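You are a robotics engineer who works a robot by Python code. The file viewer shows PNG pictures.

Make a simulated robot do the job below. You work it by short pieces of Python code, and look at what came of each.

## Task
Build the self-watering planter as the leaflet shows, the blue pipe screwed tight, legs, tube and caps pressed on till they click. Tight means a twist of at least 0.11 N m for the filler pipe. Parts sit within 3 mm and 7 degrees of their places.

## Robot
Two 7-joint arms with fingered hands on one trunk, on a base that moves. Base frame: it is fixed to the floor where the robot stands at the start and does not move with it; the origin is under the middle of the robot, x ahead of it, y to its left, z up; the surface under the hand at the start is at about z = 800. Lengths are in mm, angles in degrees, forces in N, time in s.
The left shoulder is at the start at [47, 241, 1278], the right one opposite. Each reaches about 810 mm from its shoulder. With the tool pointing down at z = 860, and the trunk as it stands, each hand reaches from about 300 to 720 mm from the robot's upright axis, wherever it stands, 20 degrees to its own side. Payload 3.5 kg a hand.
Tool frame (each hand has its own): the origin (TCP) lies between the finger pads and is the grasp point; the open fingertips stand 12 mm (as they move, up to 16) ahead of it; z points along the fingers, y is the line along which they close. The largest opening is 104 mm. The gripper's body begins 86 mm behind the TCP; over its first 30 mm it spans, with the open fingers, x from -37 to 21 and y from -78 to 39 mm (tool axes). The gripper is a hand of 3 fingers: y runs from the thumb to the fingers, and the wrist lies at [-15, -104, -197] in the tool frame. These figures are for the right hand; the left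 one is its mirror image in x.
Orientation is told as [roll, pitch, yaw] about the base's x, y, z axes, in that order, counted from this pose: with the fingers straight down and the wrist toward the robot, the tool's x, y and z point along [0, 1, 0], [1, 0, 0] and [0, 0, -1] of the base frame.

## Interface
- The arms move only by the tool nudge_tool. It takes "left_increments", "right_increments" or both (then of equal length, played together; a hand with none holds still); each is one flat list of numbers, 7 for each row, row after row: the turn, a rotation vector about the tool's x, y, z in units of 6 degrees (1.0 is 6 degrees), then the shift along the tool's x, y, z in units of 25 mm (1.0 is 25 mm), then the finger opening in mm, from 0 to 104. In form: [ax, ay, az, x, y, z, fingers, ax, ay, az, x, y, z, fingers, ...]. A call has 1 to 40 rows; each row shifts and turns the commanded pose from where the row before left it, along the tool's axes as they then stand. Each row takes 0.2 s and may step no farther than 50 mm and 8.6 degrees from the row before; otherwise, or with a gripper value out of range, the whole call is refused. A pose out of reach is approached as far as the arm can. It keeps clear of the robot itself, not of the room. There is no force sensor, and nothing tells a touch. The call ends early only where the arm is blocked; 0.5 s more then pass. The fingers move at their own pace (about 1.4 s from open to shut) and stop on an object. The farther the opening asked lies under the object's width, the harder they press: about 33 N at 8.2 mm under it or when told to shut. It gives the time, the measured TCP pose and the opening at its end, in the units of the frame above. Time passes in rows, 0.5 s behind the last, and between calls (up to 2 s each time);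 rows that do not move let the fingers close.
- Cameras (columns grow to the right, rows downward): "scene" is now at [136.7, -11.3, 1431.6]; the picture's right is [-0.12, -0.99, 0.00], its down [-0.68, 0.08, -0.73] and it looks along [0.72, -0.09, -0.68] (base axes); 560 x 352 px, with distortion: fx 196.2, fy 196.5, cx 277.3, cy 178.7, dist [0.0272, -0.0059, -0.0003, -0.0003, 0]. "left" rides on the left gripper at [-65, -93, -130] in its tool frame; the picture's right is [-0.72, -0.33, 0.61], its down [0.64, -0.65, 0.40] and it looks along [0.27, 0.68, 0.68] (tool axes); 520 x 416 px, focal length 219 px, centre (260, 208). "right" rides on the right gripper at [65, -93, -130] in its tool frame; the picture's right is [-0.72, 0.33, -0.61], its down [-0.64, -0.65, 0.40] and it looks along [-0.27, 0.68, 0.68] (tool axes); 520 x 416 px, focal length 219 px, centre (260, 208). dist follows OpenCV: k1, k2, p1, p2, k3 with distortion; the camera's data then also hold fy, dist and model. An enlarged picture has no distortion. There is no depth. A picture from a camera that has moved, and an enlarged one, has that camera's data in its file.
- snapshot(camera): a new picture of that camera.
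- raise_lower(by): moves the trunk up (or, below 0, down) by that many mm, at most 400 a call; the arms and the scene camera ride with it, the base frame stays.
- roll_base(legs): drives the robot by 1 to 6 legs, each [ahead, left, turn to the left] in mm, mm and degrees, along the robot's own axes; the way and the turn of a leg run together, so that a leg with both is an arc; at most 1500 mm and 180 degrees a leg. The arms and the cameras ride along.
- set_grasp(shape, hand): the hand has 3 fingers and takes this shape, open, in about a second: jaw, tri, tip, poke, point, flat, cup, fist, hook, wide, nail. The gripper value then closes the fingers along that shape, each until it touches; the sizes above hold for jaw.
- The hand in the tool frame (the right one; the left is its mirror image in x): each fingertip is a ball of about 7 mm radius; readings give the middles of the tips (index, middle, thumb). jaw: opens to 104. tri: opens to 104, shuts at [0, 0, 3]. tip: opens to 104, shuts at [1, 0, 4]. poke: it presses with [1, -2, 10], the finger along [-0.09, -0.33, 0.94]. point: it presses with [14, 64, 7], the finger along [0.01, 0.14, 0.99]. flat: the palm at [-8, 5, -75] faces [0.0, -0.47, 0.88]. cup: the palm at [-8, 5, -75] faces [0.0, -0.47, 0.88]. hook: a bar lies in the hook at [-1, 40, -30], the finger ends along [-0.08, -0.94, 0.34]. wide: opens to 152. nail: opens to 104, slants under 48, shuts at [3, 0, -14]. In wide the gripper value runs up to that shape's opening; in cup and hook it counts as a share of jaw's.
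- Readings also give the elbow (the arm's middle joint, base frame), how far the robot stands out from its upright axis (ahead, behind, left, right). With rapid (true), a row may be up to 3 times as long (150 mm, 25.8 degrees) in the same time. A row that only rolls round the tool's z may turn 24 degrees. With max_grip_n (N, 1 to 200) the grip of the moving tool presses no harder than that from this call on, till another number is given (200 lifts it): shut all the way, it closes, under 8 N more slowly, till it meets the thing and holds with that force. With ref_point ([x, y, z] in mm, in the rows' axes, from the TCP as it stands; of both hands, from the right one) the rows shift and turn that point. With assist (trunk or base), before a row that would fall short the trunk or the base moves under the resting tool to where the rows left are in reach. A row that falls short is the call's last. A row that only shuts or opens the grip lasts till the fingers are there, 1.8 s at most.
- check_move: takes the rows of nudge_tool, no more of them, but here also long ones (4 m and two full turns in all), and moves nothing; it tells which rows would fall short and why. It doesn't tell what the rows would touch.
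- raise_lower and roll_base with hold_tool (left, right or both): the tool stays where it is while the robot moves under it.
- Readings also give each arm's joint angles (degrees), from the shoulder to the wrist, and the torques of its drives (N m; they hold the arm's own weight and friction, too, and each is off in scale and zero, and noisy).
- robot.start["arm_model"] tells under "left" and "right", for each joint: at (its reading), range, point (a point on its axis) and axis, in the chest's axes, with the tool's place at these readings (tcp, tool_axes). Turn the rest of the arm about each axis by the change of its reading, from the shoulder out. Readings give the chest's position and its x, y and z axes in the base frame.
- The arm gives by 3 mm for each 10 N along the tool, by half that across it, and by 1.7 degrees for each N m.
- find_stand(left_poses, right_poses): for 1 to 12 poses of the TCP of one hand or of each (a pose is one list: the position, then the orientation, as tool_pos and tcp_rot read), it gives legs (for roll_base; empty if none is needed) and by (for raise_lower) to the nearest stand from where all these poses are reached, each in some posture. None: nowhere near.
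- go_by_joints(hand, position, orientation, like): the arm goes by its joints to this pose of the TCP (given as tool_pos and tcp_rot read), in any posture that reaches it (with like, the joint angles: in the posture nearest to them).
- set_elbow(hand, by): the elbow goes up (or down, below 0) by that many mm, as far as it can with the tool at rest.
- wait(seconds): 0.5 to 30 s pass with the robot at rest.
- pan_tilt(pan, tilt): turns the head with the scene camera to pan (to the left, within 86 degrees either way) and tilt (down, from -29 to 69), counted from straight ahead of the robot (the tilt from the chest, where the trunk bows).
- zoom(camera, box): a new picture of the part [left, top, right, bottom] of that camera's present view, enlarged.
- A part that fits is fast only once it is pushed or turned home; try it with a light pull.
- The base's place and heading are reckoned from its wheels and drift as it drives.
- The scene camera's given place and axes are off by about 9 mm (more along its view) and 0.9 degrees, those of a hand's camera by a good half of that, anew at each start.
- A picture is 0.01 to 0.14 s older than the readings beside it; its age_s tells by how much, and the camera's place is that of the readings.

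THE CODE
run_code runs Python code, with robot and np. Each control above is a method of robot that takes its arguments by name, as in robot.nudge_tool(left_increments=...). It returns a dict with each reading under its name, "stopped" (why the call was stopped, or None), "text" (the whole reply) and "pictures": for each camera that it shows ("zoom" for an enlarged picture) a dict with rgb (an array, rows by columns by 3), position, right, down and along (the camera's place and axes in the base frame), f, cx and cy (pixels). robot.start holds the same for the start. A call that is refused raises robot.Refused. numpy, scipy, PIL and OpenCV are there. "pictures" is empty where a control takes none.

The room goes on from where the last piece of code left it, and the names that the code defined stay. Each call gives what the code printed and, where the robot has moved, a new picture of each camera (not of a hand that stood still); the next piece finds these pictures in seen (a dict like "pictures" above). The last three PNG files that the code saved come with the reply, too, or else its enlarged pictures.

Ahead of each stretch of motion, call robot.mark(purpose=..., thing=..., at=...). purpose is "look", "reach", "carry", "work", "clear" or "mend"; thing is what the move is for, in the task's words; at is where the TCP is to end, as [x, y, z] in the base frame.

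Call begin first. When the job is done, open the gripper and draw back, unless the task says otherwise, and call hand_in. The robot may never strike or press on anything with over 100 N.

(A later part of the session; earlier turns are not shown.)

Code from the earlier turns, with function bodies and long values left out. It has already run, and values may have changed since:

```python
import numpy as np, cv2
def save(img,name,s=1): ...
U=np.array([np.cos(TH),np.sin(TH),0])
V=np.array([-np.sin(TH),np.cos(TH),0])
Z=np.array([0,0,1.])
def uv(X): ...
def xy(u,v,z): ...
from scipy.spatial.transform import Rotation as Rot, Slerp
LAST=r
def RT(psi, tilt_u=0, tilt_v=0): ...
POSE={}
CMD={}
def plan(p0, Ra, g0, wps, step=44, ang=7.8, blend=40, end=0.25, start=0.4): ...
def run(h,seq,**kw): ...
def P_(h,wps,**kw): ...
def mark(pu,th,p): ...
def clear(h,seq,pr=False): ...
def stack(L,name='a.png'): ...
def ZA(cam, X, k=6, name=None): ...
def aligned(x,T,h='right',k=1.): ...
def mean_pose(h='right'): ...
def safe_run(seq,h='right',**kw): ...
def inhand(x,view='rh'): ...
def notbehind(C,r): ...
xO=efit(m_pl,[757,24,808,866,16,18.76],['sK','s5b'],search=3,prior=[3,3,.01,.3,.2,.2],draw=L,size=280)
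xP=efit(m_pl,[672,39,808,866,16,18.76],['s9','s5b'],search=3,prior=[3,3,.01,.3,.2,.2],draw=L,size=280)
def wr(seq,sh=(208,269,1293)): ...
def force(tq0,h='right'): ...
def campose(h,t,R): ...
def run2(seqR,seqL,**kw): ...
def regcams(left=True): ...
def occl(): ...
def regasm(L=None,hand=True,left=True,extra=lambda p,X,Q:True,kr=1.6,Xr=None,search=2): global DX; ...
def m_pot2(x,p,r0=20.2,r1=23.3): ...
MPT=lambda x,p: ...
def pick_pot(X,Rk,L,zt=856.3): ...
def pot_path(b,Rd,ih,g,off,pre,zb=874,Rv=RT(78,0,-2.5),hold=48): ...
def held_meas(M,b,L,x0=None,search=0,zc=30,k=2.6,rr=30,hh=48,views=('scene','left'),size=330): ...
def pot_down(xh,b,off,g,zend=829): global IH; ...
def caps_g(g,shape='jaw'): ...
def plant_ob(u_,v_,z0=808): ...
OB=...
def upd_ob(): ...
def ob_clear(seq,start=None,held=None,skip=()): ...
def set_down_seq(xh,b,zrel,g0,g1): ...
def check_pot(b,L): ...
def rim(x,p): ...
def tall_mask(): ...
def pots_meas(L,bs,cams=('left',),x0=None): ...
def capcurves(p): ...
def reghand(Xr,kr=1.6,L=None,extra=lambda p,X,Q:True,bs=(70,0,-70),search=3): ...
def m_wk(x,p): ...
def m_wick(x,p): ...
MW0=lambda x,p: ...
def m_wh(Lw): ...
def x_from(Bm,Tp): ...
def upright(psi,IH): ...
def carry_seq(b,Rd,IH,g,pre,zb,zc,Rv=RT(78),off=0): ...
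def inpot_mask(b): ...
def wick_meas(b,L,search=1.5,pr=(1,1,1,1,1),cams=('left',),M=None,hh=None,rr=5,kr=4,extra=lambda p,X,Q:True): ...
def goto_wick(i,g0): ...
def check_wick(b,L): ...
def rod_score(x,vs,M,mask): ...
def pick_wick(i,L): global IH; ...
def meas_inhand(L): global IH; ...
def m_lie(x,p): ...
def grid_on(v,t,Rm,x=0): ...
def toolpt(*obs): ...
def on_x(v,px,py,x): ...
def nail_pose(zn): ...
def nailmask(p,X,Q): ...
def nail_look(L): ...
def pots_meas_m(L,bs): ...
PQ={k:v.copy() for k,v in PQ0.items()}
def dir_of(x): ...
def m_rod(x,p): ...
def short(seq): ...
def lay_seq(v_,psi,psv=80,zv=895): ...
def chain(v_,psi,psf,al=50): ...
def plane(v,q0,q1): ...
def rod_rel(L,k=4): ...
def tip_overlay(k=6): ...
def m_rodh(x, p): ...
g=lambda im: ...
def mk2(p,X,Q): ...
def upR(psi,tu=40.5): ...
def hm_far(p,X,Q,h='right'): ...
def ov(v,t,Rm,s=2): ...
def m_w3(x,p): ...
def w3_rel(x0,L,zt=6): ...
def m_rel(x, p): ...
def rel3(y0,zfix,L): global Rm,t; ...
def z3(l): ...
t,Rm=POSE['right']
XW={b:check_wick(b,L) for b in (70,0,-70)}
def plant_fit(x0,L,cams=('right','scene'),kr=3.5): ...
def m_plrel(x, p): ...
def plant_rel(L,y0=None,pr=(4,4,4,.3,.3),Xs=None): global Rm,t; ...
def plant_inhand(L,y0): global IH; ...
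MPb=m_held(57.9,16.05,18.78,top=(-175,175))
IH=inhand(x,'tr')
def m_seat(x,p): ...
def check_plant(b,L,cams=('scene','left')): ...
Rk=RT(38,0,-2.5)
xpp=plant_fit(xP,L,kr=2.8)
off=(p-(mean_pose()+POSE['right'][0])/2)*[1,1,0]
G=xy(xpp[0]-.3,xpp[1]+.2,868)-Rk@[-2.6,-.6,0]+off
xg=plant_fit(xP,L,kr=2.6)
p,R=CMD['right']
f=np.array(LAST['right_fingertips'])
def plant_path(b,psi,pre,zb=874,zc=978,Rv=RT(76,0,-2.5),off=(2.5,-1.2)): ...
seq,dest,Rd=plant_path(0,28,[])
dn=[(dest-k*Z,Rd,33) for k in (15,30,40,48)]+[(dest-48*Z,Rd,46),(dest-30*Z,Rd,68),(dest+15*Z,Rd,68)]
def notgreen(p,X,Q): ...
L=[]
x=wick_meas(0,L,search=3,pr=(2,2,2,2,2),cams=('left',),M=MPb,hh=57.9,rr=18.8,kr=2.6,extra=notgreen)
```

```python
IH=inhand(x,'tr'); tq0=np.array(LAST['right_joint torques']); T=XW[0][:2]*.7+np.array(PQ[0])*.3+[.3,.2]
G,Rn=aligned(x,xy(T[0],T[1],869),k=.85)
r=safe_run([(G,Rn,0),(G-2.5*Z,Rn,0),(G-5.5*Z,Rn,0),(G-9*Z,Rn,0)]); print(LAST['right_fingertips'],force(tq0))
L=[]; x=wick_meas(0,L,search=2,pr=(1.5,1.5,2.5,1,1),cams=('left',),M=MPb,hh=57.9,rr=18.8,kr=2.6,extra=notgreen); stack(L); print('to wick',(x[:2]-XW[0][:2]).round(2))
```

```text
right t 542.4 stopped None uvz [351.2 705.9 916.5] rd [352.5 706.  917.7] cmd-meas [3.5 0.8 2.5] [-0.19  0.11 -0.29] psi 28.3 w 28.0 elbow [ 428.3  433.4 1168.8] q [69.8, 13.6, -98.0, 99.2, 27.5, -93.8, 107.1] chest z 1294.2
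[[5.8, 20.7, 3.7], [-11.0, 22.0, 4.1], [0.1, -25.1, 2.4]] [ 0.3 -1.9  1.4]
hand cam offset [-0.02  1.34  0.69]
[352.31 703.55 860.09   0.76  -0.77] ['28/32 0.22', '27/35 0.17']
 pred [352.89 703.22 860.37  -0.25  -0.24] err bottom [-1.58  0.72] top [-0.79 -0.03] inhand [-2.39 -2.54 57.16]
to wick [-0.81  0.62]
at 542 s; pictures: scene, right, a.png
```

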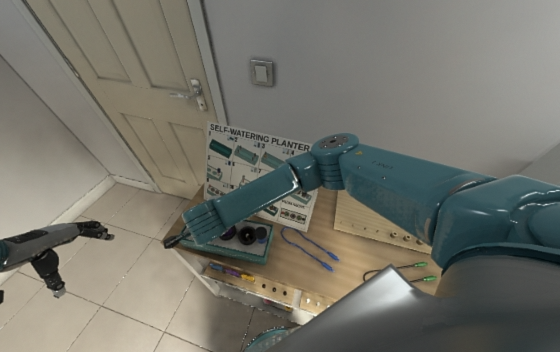

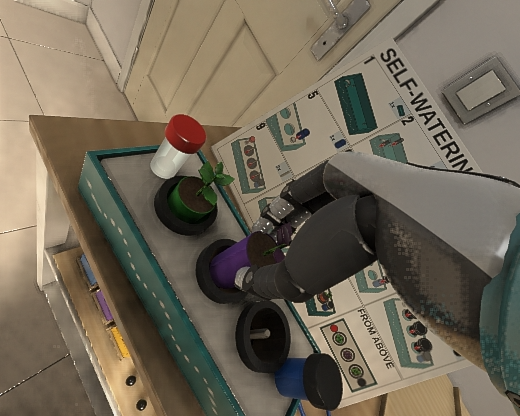

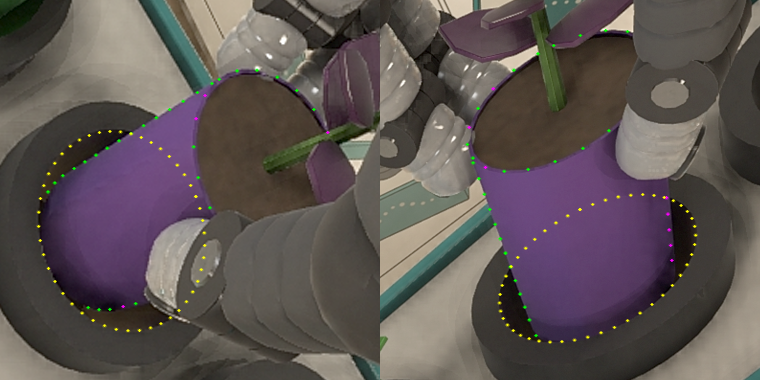

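```python
IH=inhand(x,'tr')
p,R=CMD['right']; d=xy(1.1,-.1,0)
r=safe_run([(p+d*.7-4*Z,R,0),(p+d-11*Z,R,0),(p+d-19*Z,R,0),(p+d-26*Z,R,0),(p+d-30.5*Z,R,0),(p+d-33.5*Z,R,0)]); print(LAST['right_fingertips'],force(tq0))
L=[]; x=wick_meas(0,L,search=2,pr=(1.5,1.5,2.5,.7,.7),cams=('left',),M=MPb,hh=57.9,rr=18.8,kr=2.6,extra=notgreen); stack(L)
```

```text
right t 543.9 stopped None uvz [352.6 706.7 885.6] rd [351.6 707.3 885.3] cmd-meas [ 3.2 -0.1 -0.1] [-0.27  0.17 -0.49] psi 28.5 w 29.6 elbow [ 423.7  431.1 1157.2] q [67.4, 12.6, -100.7, 94.6, 25.0, -89.5, 108.3] chest z 1294.3
[[5.8, 20.7, 3.7], [-11.0, 22.0, 4.1], [1.1, -25.1, 3.0]] [-0.2 -1.1  1.2]
hand cam offset [ 0.    0.85 -1.33]
[353.66 704.41 827.33   1.19  -1.17] ['13/16 0.24', '16/20 0.21']
 pred [353.78 703.98 827.08   0.69  -0.85] err bottom [-0.23  1.58] top [1.01 0.37] inhand [-1.95 -2.43 56.9 ]
at 544 s; pictures: scene, right, a.png
```

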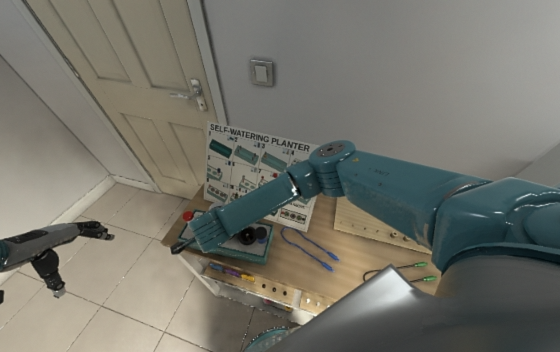

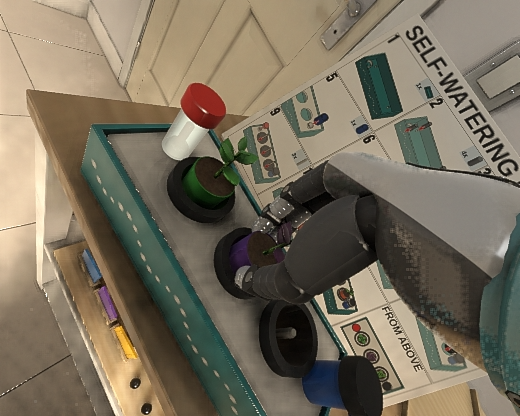

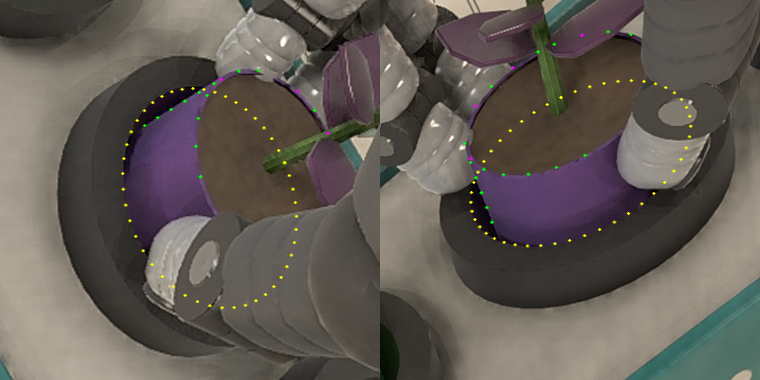

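```python
p,R=CMD['right']; G=p+xy(-.4,-.6,-1.6)
mark('clear','purple plant',G+60*Z)
r=run('right',[(G,R,0),(G,R,0),(G,R,45)]); print(LAST['right_fingertips'])
L=[]; regcams(); reghand(xy(*PQ[0],870),bs=(0,-70),extra=notgreen); xp=check_plant(0,L,('right','left')); stack(L)
OB['purple']=[(PQ[0][0],PQ[0][1],868,882,18.8),(PQ[0][0],PQ[0][1],899,926,24)]
p,R=CMD['right']
for psi in (10,0,-10):
    Rk=RT(psi,0,-2.5); dest=xy(xO[0],xO[1],869+32)-Rk@[-2.6,0,0]
    w=[(xy(*uv(p)[:2],960),R,68),(xy(410,560,958),RT(56,0,-2.5),68),(xy(466,365,940),RT(72,0,-2.5),68),(xy(*uv(dest)[:2],942),Rk,68),(dest,Rk,68)]
    first=[(p+4*Z,R,60),(p+13*Z,R,68)]
    seq=first+plan(p+13*Z,R,68,w,blend=[14,40,70,14],step=45,start=.45); dn=[(dest-17*Z,Rk,60),(dest-34*Z,Rk,52)]
    print(psi,len(seq),short(seq+dn),min(wr(seq)),max(wr(seq+dn))); ob_clear(seq); clear('right',seq)
```

```text
right t 545.4 stopped None uvz [351.8 707.2 882.7] rd [353.7 707.4 882.6] cmd-meas [ 3.6 -1.2  1.2] [-0.2   0.2  -0.43] psi 28.5 w 44.2 elbow [ 425.   432.6 1155.4] q [67.1, 12.6, -100.8, 94.3, 24.8, -89.3, 108.3] chest z 1294.3
[[6.1, 29.1, 4.0], [-10.6, 30.2, 3.9], [0.3, -30.2, 3.3]]
hand cam offset [ 1.16  0.05 -1.06]
[355.   704.19 881.38 352.89 704.2 ] ['34/37 0.16', '46/54 0.18']
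plant 0 top off [1.11 1.36] z 881.4
10 25 OK 260 569
clearances {'orange': (6, 23), 'pipe': (39, 6), 'p_left': (23, 0), 'p_mid': (2, 0), 'p_right': (26, 0), 'green': (23, 0), 'purple': (0, 0)}
min leaflet dist finger,thumb,knuckle,cam,wrist [ 52 107  81 240 231]
0 25 : row 26, 27 (row 26: joint 1 at its end (1 is at the shoulder); short by 17.0 mm and 0.0 degrees; 260 557
clearances {'orange': (6, 24), 'pipe': (39, 6), 'p_left': (23, 0), 'p_mid': (2, 0), 'p_right': (26, 0), 'green': (23, 0), 'purple': (0, 0)}
min leaflet dist finger,thumb,knuckle,cam,wrist [ 52 107  81 240 231]
-10 25 OK 261 548
clearances {'orange': (6, 23), 'pipe': (38, 6), 'p_left': (23, 0), 'p_mid': (2, 0), 'p_right': (26, 0), 'green': (23, 0), 'purple': (0, 0)}
min leaflet dist finger,thumb,knuckle,cam,wrist [ 54 107  80 240 232]
at 545 s; pictures: scene, right, a.png
```

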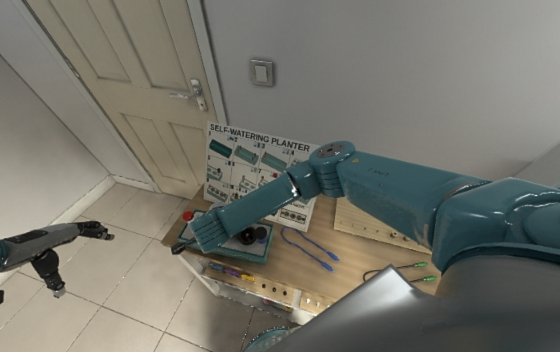

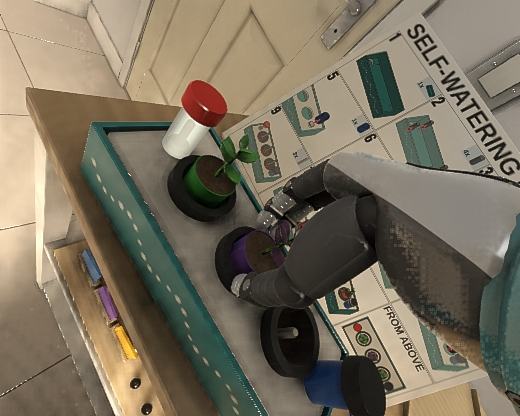

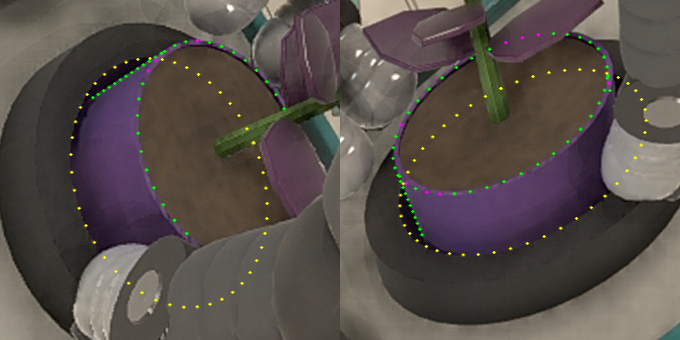

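```python
Rk=RT(10,0,-2.5); dest=xy(xO[0],xO[1],869+32)-Rk@[-2.6,0,0]-1*U-1.5*V
w=[(xy(*uv(p)[:2],960),R,68),(xy(410,560,958),RT(56,0,-2.5),68),(xy(466,365,940),RT(72,0,-2.5),68),(xy(*uv(dest)[:2],942),Rk,68),(dest,Rk,68)]
seq=first+plan(p+13*Z,R,68,w,blend=[14,40,70,14],step=45,start=.45); dn=[(dest-17*Z,Rk,60),(dest-35*Z,Rk,52)]
s=short(seq+dn); print(s); assert s=='OK'
mark('reach','orange plant',xy(xO[0],xO[1],865)); r=safe_run(seq,max_grip_n=30)
L=[]; regcams(); xp=check_plant(0,L); xoo=plant_fit(xO,L,kr=2.8); stack(L)
```

```text
OK
right t 550.9 stopped None uvz [754.9  27.5 897.8] rd [754.9  27.9 898.3] cmd-meas [-0.1 -1.9  3.2] [-0.25 -0.17 -0.35] psi 10.3 w 67.1 elbow [ 427.8   63.  1243.7] q [-17.5, 85.2, -29.5, 45.5, -8.3, 21.1, 120.4] chest z 1292.5
[353.84 703.75 882.19 353.21 704.21] ['48/78 0.23', '50/66 0.23']
plant 0 top off [-0.05  0.92] z 882.2
[757.6   24.01 807.47 864.89  16.65  18.34] ['52/62 0.18', '59/71 0.22']
at 551 s; pictures: scene, right, a.png
```

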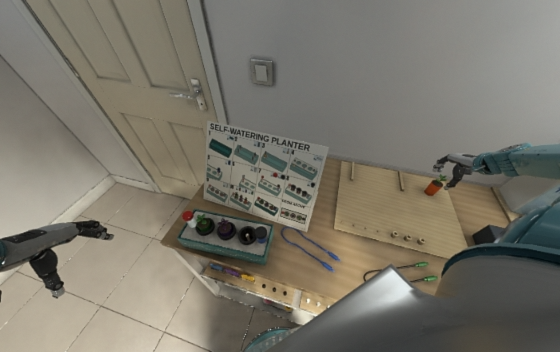

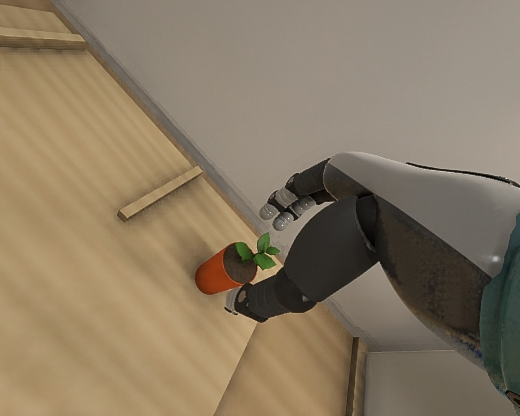

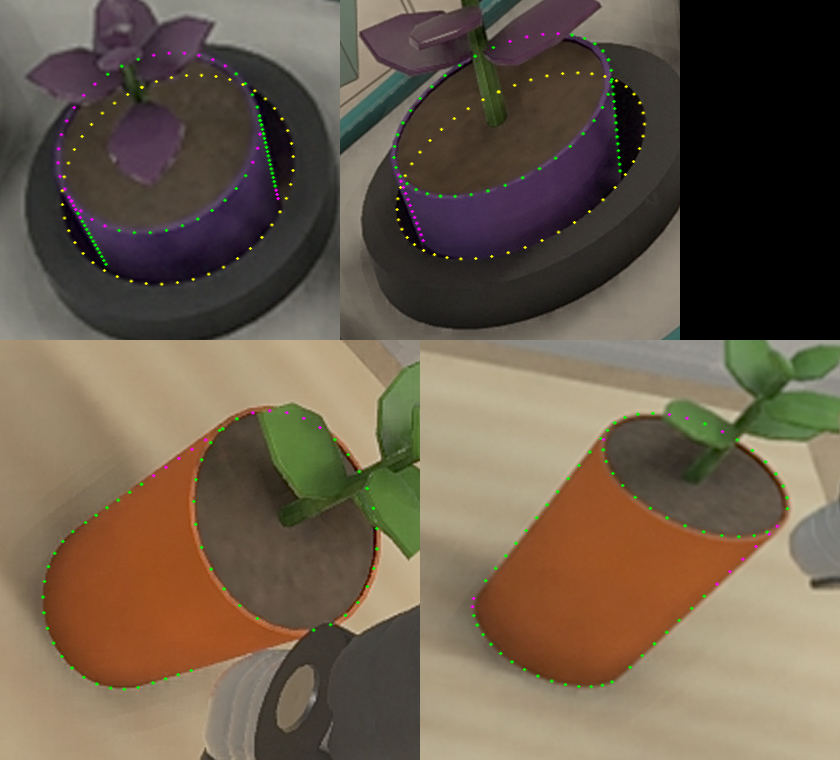

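```python
p,R=CMD['right']; off=(p-(mean_pose()+POSE['right'][0])/2)*[1,1,0]
G=xy(757.0,24.2,867)-Rk@[-2.6,-.6,0]+off
r=safe_run(P_('right',[(G,Rk,52)],step=14,start=.6)); print(LAST['right_fingertips'])
L=[]; yr=plant_rel(L,Xs=xy(757,24.2,866)); xg=plant_fit(xO,L,kr=2.6); save(np.concatenate(L,1),'a.png')
print(Rm.T@(xy(xg[0],xg[1],xg[3])-t))
```

```text
right t 552.3 stopped None uvz [758.2  27.1 864.8] rd [756.6  27.5 864.5] cmd-meas [-1.1 -2.1  2.2] [-0.07 -0.23 -0.44] psi 10.4 w 50.0 elbow [ 424.1   78.6 1198.7] q [1.2, 75.3, -35.7, 33.2, -25.2, 25.9, 123.7] chest z 1292.5
[[5.9, 32.2, 3.9], [-10.2, 32.2, 3.7], [0.0, -33.6, 2.6]]
[-1.54 -2.77 -6.01  0.14  2.17] ['40/45 0.11']
[756.51  24.51 808.17 865.15  16.41  18.64] ['22/46 0.21', '51/60 0.19']
[-2.26507455 -2.1155014  -0.43731358]
at 552 s; pictures: scene, right, a.png
```

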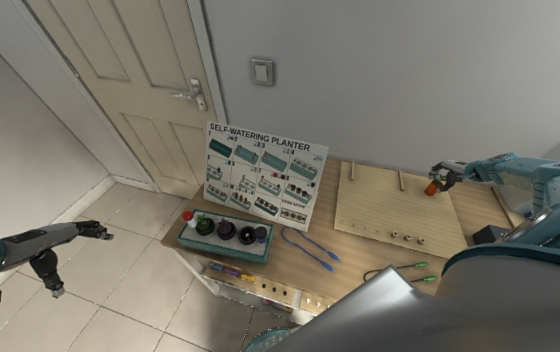

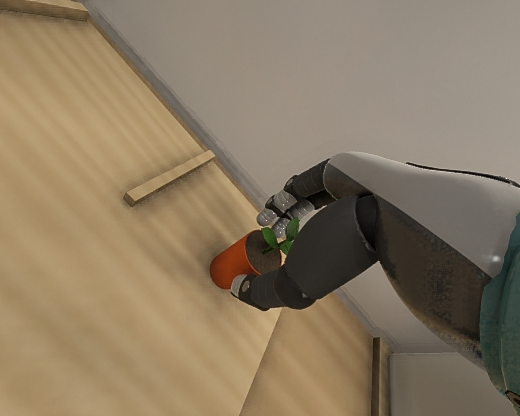

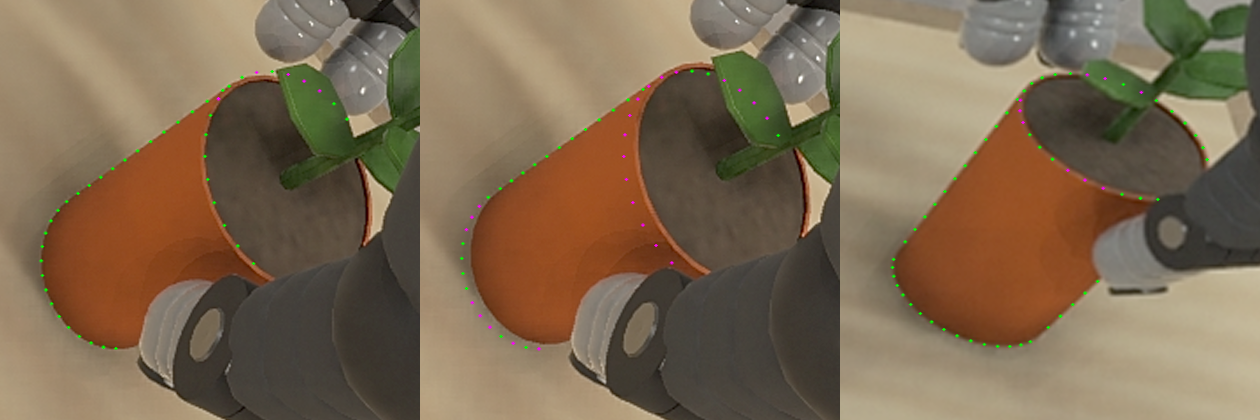

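```python
p,R=CMD['right']; G=p+R@[0,-.7,0]
r=run('right',[(G,R,48),(G,R,0)],max_grip_n=8); f=np.array(LAST['right_fingertips']); print(f.tolist())
assert 42<f[0,1]-f[2,1]<48
mark('carry','orange plant',G+52*Z)
r=safe_run(P_('right',[(G+52*Z,R,0)],step=16,start=.25)); print(LAST['right_fingertips']); OB.pop('orange',None)
L=[]; plant_inhand(L,np.array([-3,-.8,-3.5,0,2.4])); stack(L)
```

```text
right t 553.8 stopped None uvz [757.9  26.7 863.2] rd [758.1  28.1 863.6] cmd-meas [-1.5 -1.8  3.8] [-0.15 -0.08 -0.4 ] psi 10.4 w 31.2 elbow [ 423.6   78.3 1198. ] q [0.2, 75.6, -35.3, 33.9, -24.4, 25.5, 123.5] chest z 1292.5
[[5.7, 21.0, 4.2], [-10.3, 21.4, 3.5], [-0.6, -27.8, 2.6]]
Traceback (most recent call last):
  File "code281", line 3, in <module>
    assert 42<f[0,1]-f[2,1]<48
           ^^^^^^^^^^^^^^^^^^^
AssertionError
at 554 s; pictures: scene, right
```

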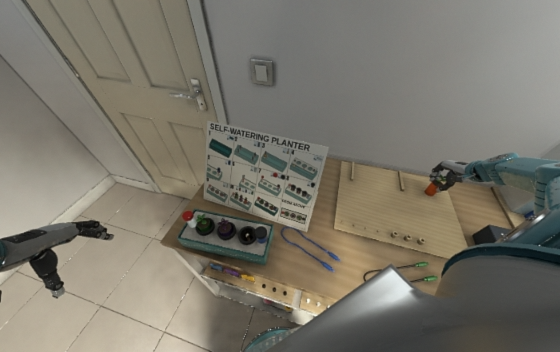

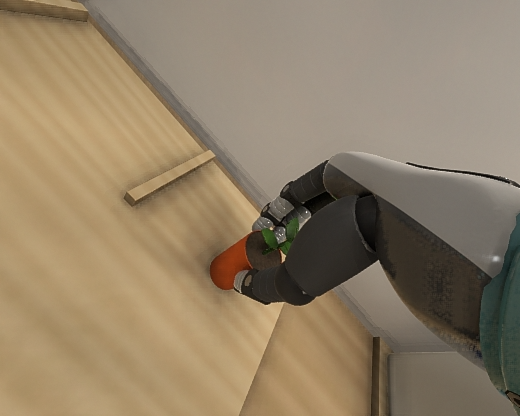

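```python
p,R=CMD['right']
r=run('right',[(p,R,0),(p,R,0)],max_grip_n=8); f=np.array(LAST['right_fingertips']); print(f.tolist())
L=[]; yr=plant_rel(L,y0=np.array([-2,-2,-4,0,2.3]),pr=(4,4,4,2,2)); xg=plant_fit(xO,L,kr=2.6); save(np.concatenate(L,1),'a.png')
```

```text
right t 554.7 stopped None uvz [757.7  26.7 863. ] rd [758.   28.  863.4] cmd-meas [-1.4 -1.7  4. ] [-0.14 -0.1  -0.4 ] psi 10.4 w 31.8 elbow [ 423.6   78.3 1198. ] q [0.2, 75.6, -35.3, 33.9, -24.5, 25.5, 123.5] chest z 1292.5
[[5.7, 21.0, 4.2], [-10.3, 21.4, 3.5], [-1.1, -25.5, 3.5]]
[-2.09 -3.52 -8.04 -0.69  1.96] ['41/46 0.09']
[757.34  23.   807.24 865.19  16.61  17.97] ['17/45 0.29', '51/55 0.22']
at 555 s; pictures: scene, a.png
```

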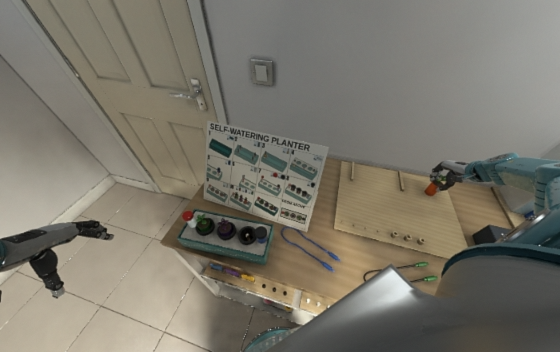

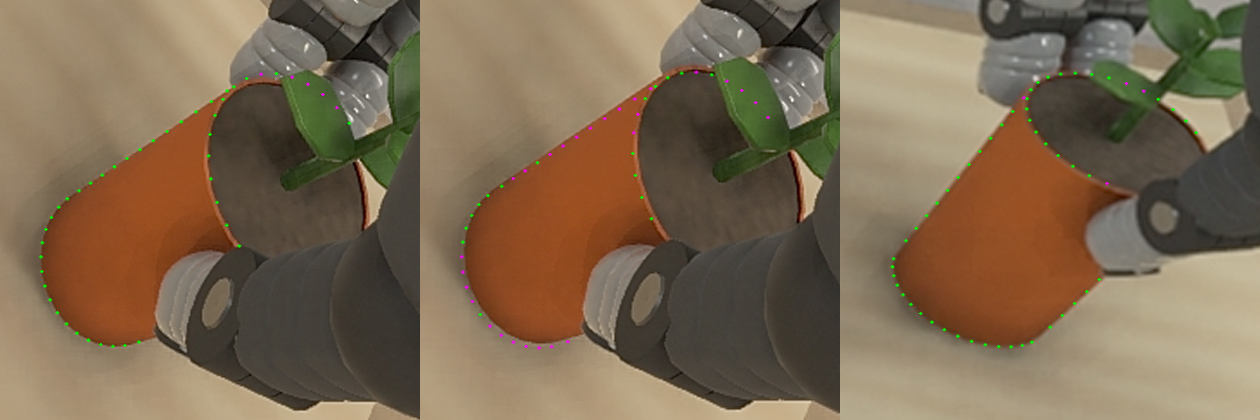

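```python
p,R=CMD['right']; mark('carry','orange plant',p+52*Z)
r=safe_run(P_('right',[(p+52*Z,R,0)],step=16,start=.25)); print(LAST['right_fingertips']); OB.pop('orange',None)
L=[]; plant_inhand(L,np.array([-3,-1.5,-4.5,0,2.2])); stack(L)
```

```text
right t 556.5 stopped None uvz [757.3  27.3 916.1] rd [757.8  28.7 915.3] cmd-meas [-1.  -2.4  2.9] [-0.24 -0.18 -0.4 ] psi 10.4 w 31.2 elbow [ 429.6   69.3 1266.1] q [-25.0, 90.5, -29.5, 48.5, 6.4, 20.9, 113.4] chest z 1292.5
[[5.7, 21.0, 4.2], [-10.3, 21.4, 3.5], [-1.1, -25.5, 3.5]]
[757.94  23.93 859.27   0.58  -1.22] ['32/40 0.29', '35/48 0.15']
IH [-3.64 -2.31 57.1 ] [-0.018  0.047 -0.999] top [-4.7   0.43 -0.73]
at 556 s; pictures: scene, right, a.png
```

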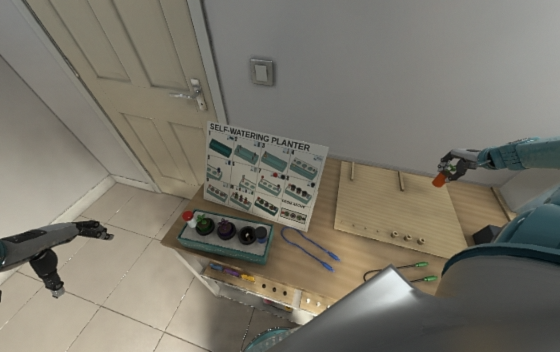

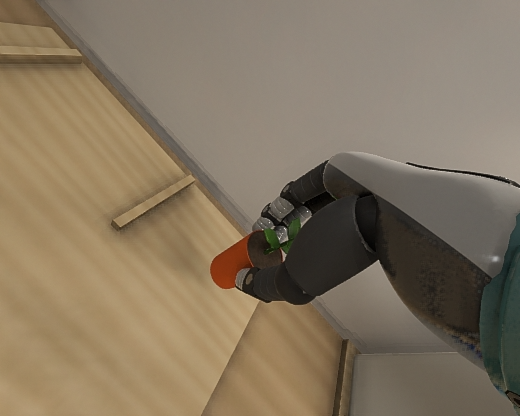

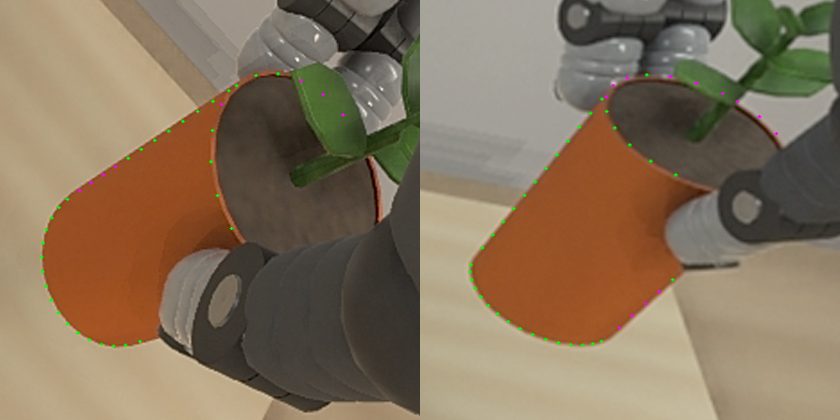

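```python
IH=(np.array([-2.6,-3.9,54.8]),IH[1])
for psi in (20,26,32):
    seq,dest,Rd=plant_path(-70,psi,[],zb=875,off=(2.5,-1.0))
    dn=[(dest-k*Z,Rd,33) for k in (15,30,40,49)]+[(dest-49*Z,Rd,46),(dest-45*Z,Rd,60),(dest-36*Z,Rd,68),(dest-10*Z,Rd,68),(dest+25*Z,Rd,68)]
    print(psi,len(seq),short(seq+dn),min(wr(seq+dn)),uv(dest)); clear('right',[(a,b_,33) for a,b_,_ in seq]+dn); ob_clear([(a,b_,33) for a,b_,_ in seq],held=[(IH[0],58,18)]); ob_clear(dn,start=(dest,Rd,33))
print([uv(a).round(0).tolist() for a,b_,c in seq[-9:]])
```

```text
20 23 OK 249 [361.2 637.  931.4]
min leaflet dist finger,thumb,knuckle,cam,wrist [ 69 103  86 247 241]
clearances {'pipe': (25, 22), 'pipe*': (7, 21), 'p_mid*': (26, 22), 'p_right*': (8, 22), 'purple': (26, 22), 'purple*': (28, 21)}
clearances {'pipe': (17, 1), 'p_mid': (25, 3), 'p_right': (0, 4), 'purple': (26, 0)}
26 23 OK 251 [360.8 636.9 931.4]
min leaflet dist finger,thumb,knuckle,cam,wrist [ 70 104  86 246 240]
clearances {'pipe': (23, 22), 'pipe*': (7, 21), 'p_mid*': (26, 22), 'p_right*': (8, 22), 'purple': (23, 22), 'purple*': (28, 21)}
clearances {'pipe': (15, 1), 'p_mid': (22, 3), 'p_right': (0, 4), 'purple': (22, 3)}
32 22 OK 252 [360.4 636.9 931.4]
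min leaflet dist finger,thumb,knuckle,cam,wrist [ 70 102  87 246 238]
clearances {'pipe': (21, 21), 'pipe*': (7, 20), 'p_mid*': (26, 21), 'p_right*': (8, 21), 'purple': (21, 21), 'purple*': (28, 20)}
clearances {'pipe': (12, 1), 'p_mid': (19, 4), 'p_right': (0, 4), 'purple': (18, 3)}
[[437.0, 450.0, 955.0], [427.0, 489.0, 963.0], [418.0, 529.0, 971.0], [404.0, 566.0, 977.0], [388.0, 594.0, 978.0], [372.0, 618.0, 978.0], [361.0, 636.0, 964.0], [360.0, 637.0, 942.0], [360.0, 637.0, 931.0]]
at 556 s; pictures: scene
```

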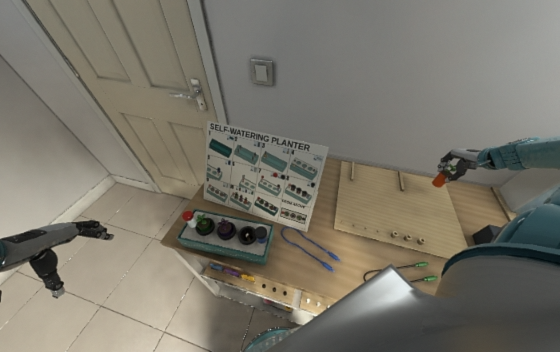

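```python
seq,dest,Rd=plant_path(-70,26,[],zb=875,zc=980,off=(2.8,-.6))
mark('carry','orange plant',dest); r=safe_run(seq); print(LAST['right_fingertips'])
def notpl(p,X,Q):
    return notbehind(([xy(*PQ[70],868),xy(*PQ[0],868)],[xy(*PQ[70],926),xy(*PQ[0],926)]),[25,25])(p,X,Q)
L=[]; x=wick_meas(-70,L,search=3,pr=(2,2,2,2,2),cams=('left',),M=MPb,hh=57.9,rr=18.8,kr=2.6,extra=notpl); stack(L); print('to wick',(x[:2]-XW[-70][:2]).round(2))
```

```text
right t 562.3 stopped None uvz [358.3 638.1 929.8] rd [358.9 638.  929.8] cmd-meas [ 2.9 -0.7  1.6] [-0.21 -0.19 -0.3 ] psi 26.3 w 30.4 elbow [ 460.1  385.1 1168.6] q [70.0, 24.0, -100.3, 116.4, 25.4, -100.3, 113.7] chest z 1292.7
[[5.7, 21.0, 4.2], [-11.3, 21.0, 3.0], [-0.4, -25.2, 2.9]]
hand cam offset [-0.02  0.85 -0.48]
[359.86 634.85 874.06  -0.89   0.6 ] ['32/41 0.19', '35/44 0.16']
 pred [358.48 635.32 874.44   0.19  -0.21] err bottom [1.4  1.22] top [0.54 1.87] inhand [-3.62 -2.89 55.24]
to wick [1.12 0.72]
at 562 s; pictures: scene, right, a.png
```

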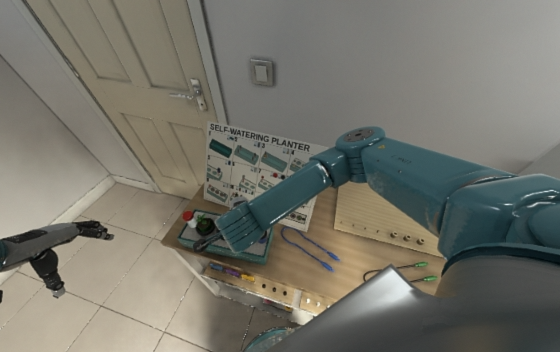

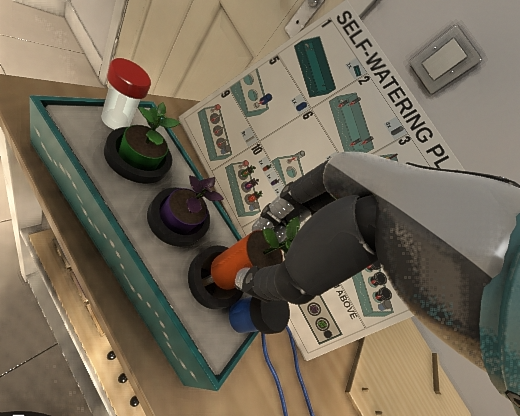

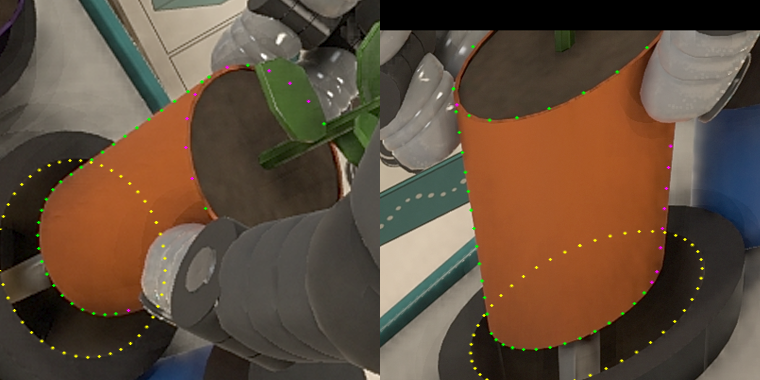

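```python
IH=inhand(x,'tr'); tq0=np.array(LAST['right_joint torques']); T=XW[-70][:2]*.7+np.array(PQ[-70])*.3+[.6,.2]
G,Rn=aligned(x,xy(T[0],T[1],870),k=.5)
r=safe_run([(G,Rn,0),(G-3*Z,Rn,0),(G-6.5*Z,Rn,0),(G-10*Z,Rn,0)]); print(LAST['right_fingertips'],force(tq0))
L=[]; x=wick_meas(-70,L,search=2,pr=(1.5,1.5,2.5,1,1),cams=('left',),M=MPb,hh=57.9,rr=18.8,kr=2.6,extra=notpl); stack(L); print('to wick',(x[:2]-XW[-70][:2]).round(2))
```

```text
right t 563.4 stopped None uvz [359.1 637.4 915.3] rd [358.8 637.5 915.3] cmd-meas [ 1.8 -1.   2. ] [ 0.03  0.32 -0.25] psi 26.3 w 30.4 elbow [ 455.7  385.  1164.4] q [68.6, 23.9, -101.2, 114.9, 23.7, -98.9, 114.0] chest z 1292.7
[[5.7, 21.0, 4.2], [-11.3, 21.0, 3.0], [-0.5, -26.2, 2.8]] [ 0.7 -1.7  2.4]
hand cam offset [-0.57  0.46  0.3 ]
[360.25 633.92 860.98  -1.26   0.57] ['29/41 0.13', '25/36 0.19']
 pred [360.24 633.84 860.35  -0.96   0.54] err bottom [1.79 0.29] top [0.54 0.87] inhand [-3.56 -2.82 54.62]
to wick [ 1.51 -0.21]
at 563 s; pictures: scene, right, a.png
```

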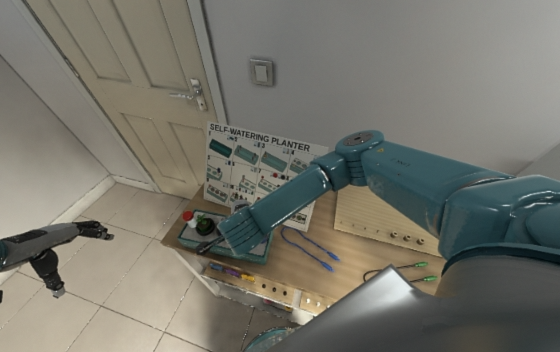

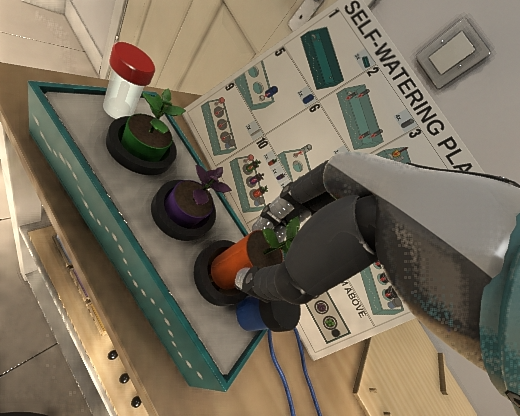

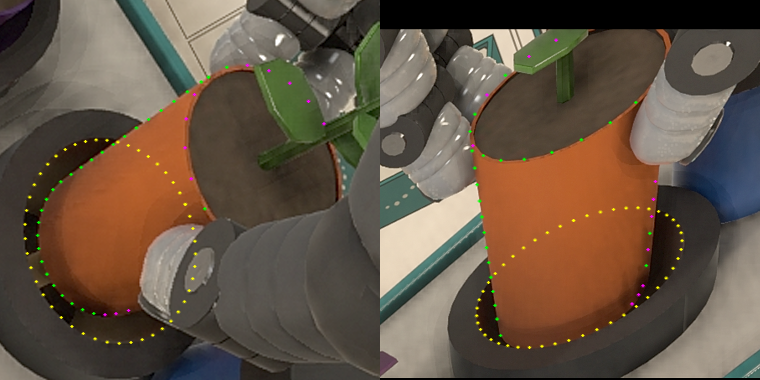

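```python
IH=inhand(x,'tr')
p,R=CMD['right']; d=xy(-1.1,-.1,0)
r=safe_run([(p+d*.7-3*Z,R,0),(p+d-9*Z,R,0),(p+d-17*Z,R,0),(p+d-25*Z,R,0),(p+d-30*Z,R,0),(p+d-33.5*Z,R,0)]); print(LAST['right_fingertips'],force(tq0))
L=[]; x=wick_meas(-70,L,search=2,pr=(1.5,1.5,2.5,.7,.7),cams=('left',),M=MPb,hh=57.9,rr=18.8,kr=2.6,extra=notpl); stack(L)
```

```text
right t 564.9 stopped None uvz [357.6 637.5 883. ] rd [358.3 636.5 883.4] cmd-meas [ 2.3 -1.2  0.8] [ 0.12 -0.14 -0.49] psi 26.5 w 30.4 elbow [ 451.8  383.4 1151.1] q [65.6, 23.0, -103.8, 110.3, 20.6, -94.7, 115.1] chest z 1295.1
[[5.7, 21.0, 4.2], [-11.3, 21.0, 3.0], [-0.5, -26.2, 2.8]] [ 0.8 -0.   0.9]
hand cam offset [-0.02 -0.8  -0.43]
[358.4  633.03 827.54  -0.26   0.28] ['10/17 0.08', '20/25 0.17']
 pred [358.84 632.66 827.93  -0.8    0.67] err bottom [-0.06 -0.6 ] top [-0.36 -0.33] inhand [-3.03 -3.06 55.  ]
at 565 s; pictures: scene, right, a.png
```

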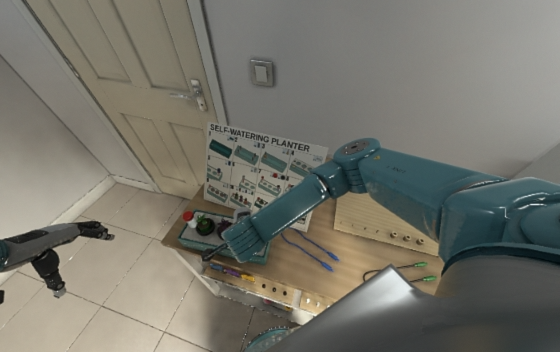

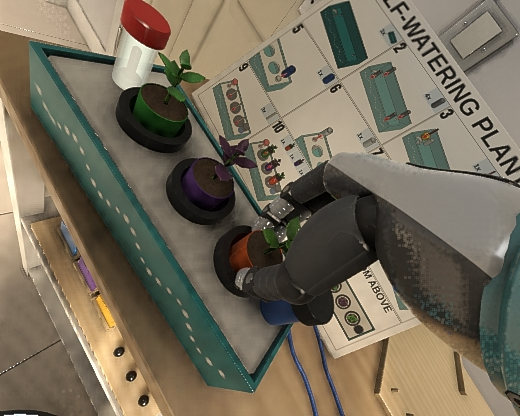

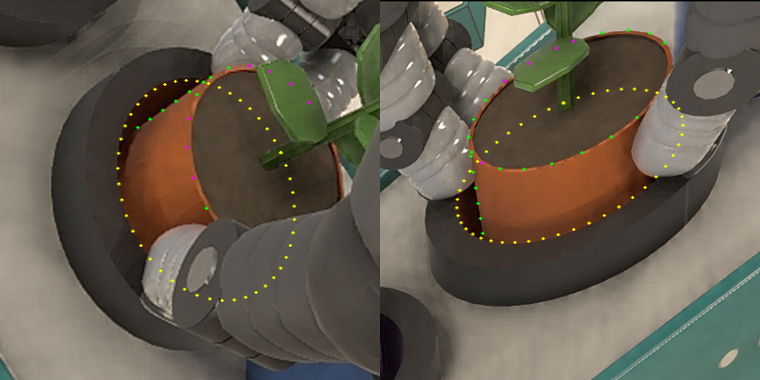

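```python
p,R=CMD['right']; G=p+xy(0,.3,-1.0)
mark('clear','orange plant',G+75*Z)
r=run('right',[(G,R,0),(G,R,45)]); print(LAST['right_fingertips'])
L=[]; regcams(); reghand(xy(*PQ[-70],870)+28*V,extra=notpl); xp=check_plant(-70,L,('right','left')); stack(L)
OB['orange']=[(PQ[-70][0],PQ[-70][1],868,882,18.8),(PQ[-70][0],PQ[-70][1],899,926,24)]
p,R=CMD['right']; first=[(p+4*Z,R,60),(p+13*Z,R,68)]
w=[(xy(*uv(p)[:2],960),R,68),(xy(410,545,960),RT(54,0,-2.5),90),(xy(468,350,950),RT(72,0,-2.5),104),(xy(490,250,950),RT(66,0,-2.5),104)]
seq=first+plan(p+13*Z,R,68,w,blend=[14,40,50],step=45,start=.45); print(len(seq),short(seq),min(wr(seq))); ob_clear(seq); clear('right',seq)
```

```text
right t 566.4 stopped None uvz [357.6 635.4 881.2] rd [358.2 636.1 883.2] cmd-meas [2.3 1.2 1.6] [ 0.08 -0.1  -0.3 ] psi 26.3 w 44.3 elbow [ 450.2  380.4 1150.2] q [65.5, 23.0, -103.8, 110.1, 20.4, -94.6, 115.2] chest z 1295.1
[[6.1, 29.6, 4.1], [-10.9, 29.4, 3.9], [-0.2, -30.8, 2.1]]
hand cam offset [-0.04  1.44 -0.06]
[358.3  634.48 883.32 358.25 635.29] ['28/40 0.19', '51/59 0.24']
plant -70 top off [-0.16  0.85] z 883.3
16 OK 252
clearances {'pipe': (18, 0), 'p_mid': (23, 0), 'p_right': (1, 0), 'purple': (23, 0), 'orange': (-1, 0)}
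min leaflet dist finger,thumb,knuckle,cam,wrist [ 55 124  92 246 241]
at 566 s; pictures: scene, right, a.png
```

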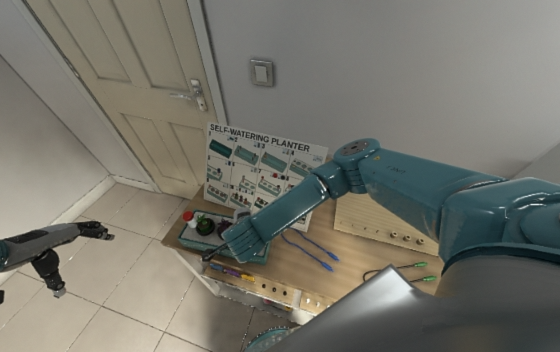

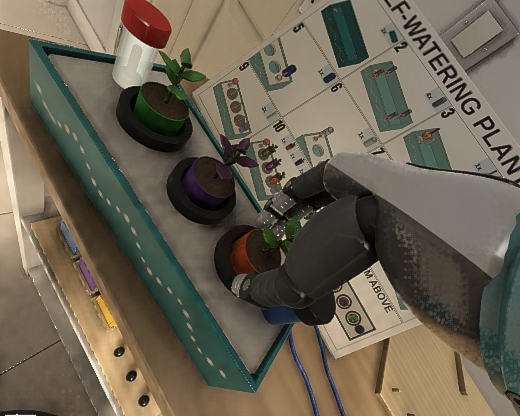

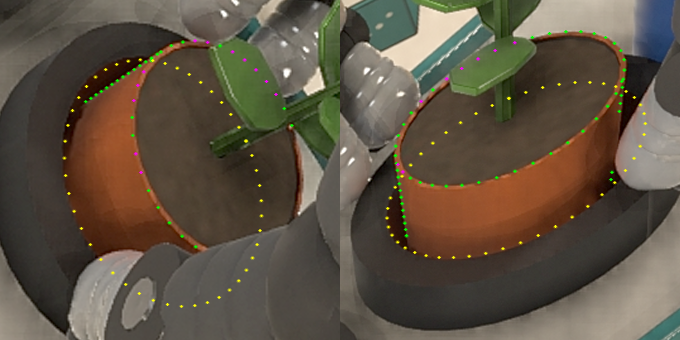

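```python
mark('clear','orange plant',seq[-1][0]); r=safe_run(seq,max_grip_n=30)
L=[]; regcams(); XP={b:check_plant(b,L) for b in (70,0,-70)}; stack(L)
vs_=ZA('scene',xy(353,704,865),5,'fin'); vl=ZA('left',xy(353,704,860),1.6,'finl'); save(g(vs_['rgb']),'b.png',2); save(g(vl['rgb']),'c.png',2)
```

```text
right t 570.1 stopped None uvz [489.5 251.  946.2] rd [490.4 250.1 947.8] cmd-meas [ 0.5 -1.   3.8] [-0.41  0.   -0.45] psi 66.4 w 97.6 elbow [ 366.5   27.2 1379.2] q [37.1, 115.6, -92.5, 124.6, 53.4, 8.1, 17.4] chest z 1294.5
[349.42 775.46 882.12 348.42 776.23] ['57/75 0.24', '57/68 0.25']
plant 70 top off [0.51 0.09] z 882.1
[353.64 703.97 882.01 353.33 703.84] ['55/77 0.21', '44/66 0.13']
plant 0 top off [-0.25  1.13] z 882.0
[359.26 634.16 882.36 357.48 633.45] ['51/80 0.22', '53/66 0.24']
plant -70 top off [0.8  0.53] z 882.4
at 578 s; pictures: scene, right, a.png, b.png, c.png
```

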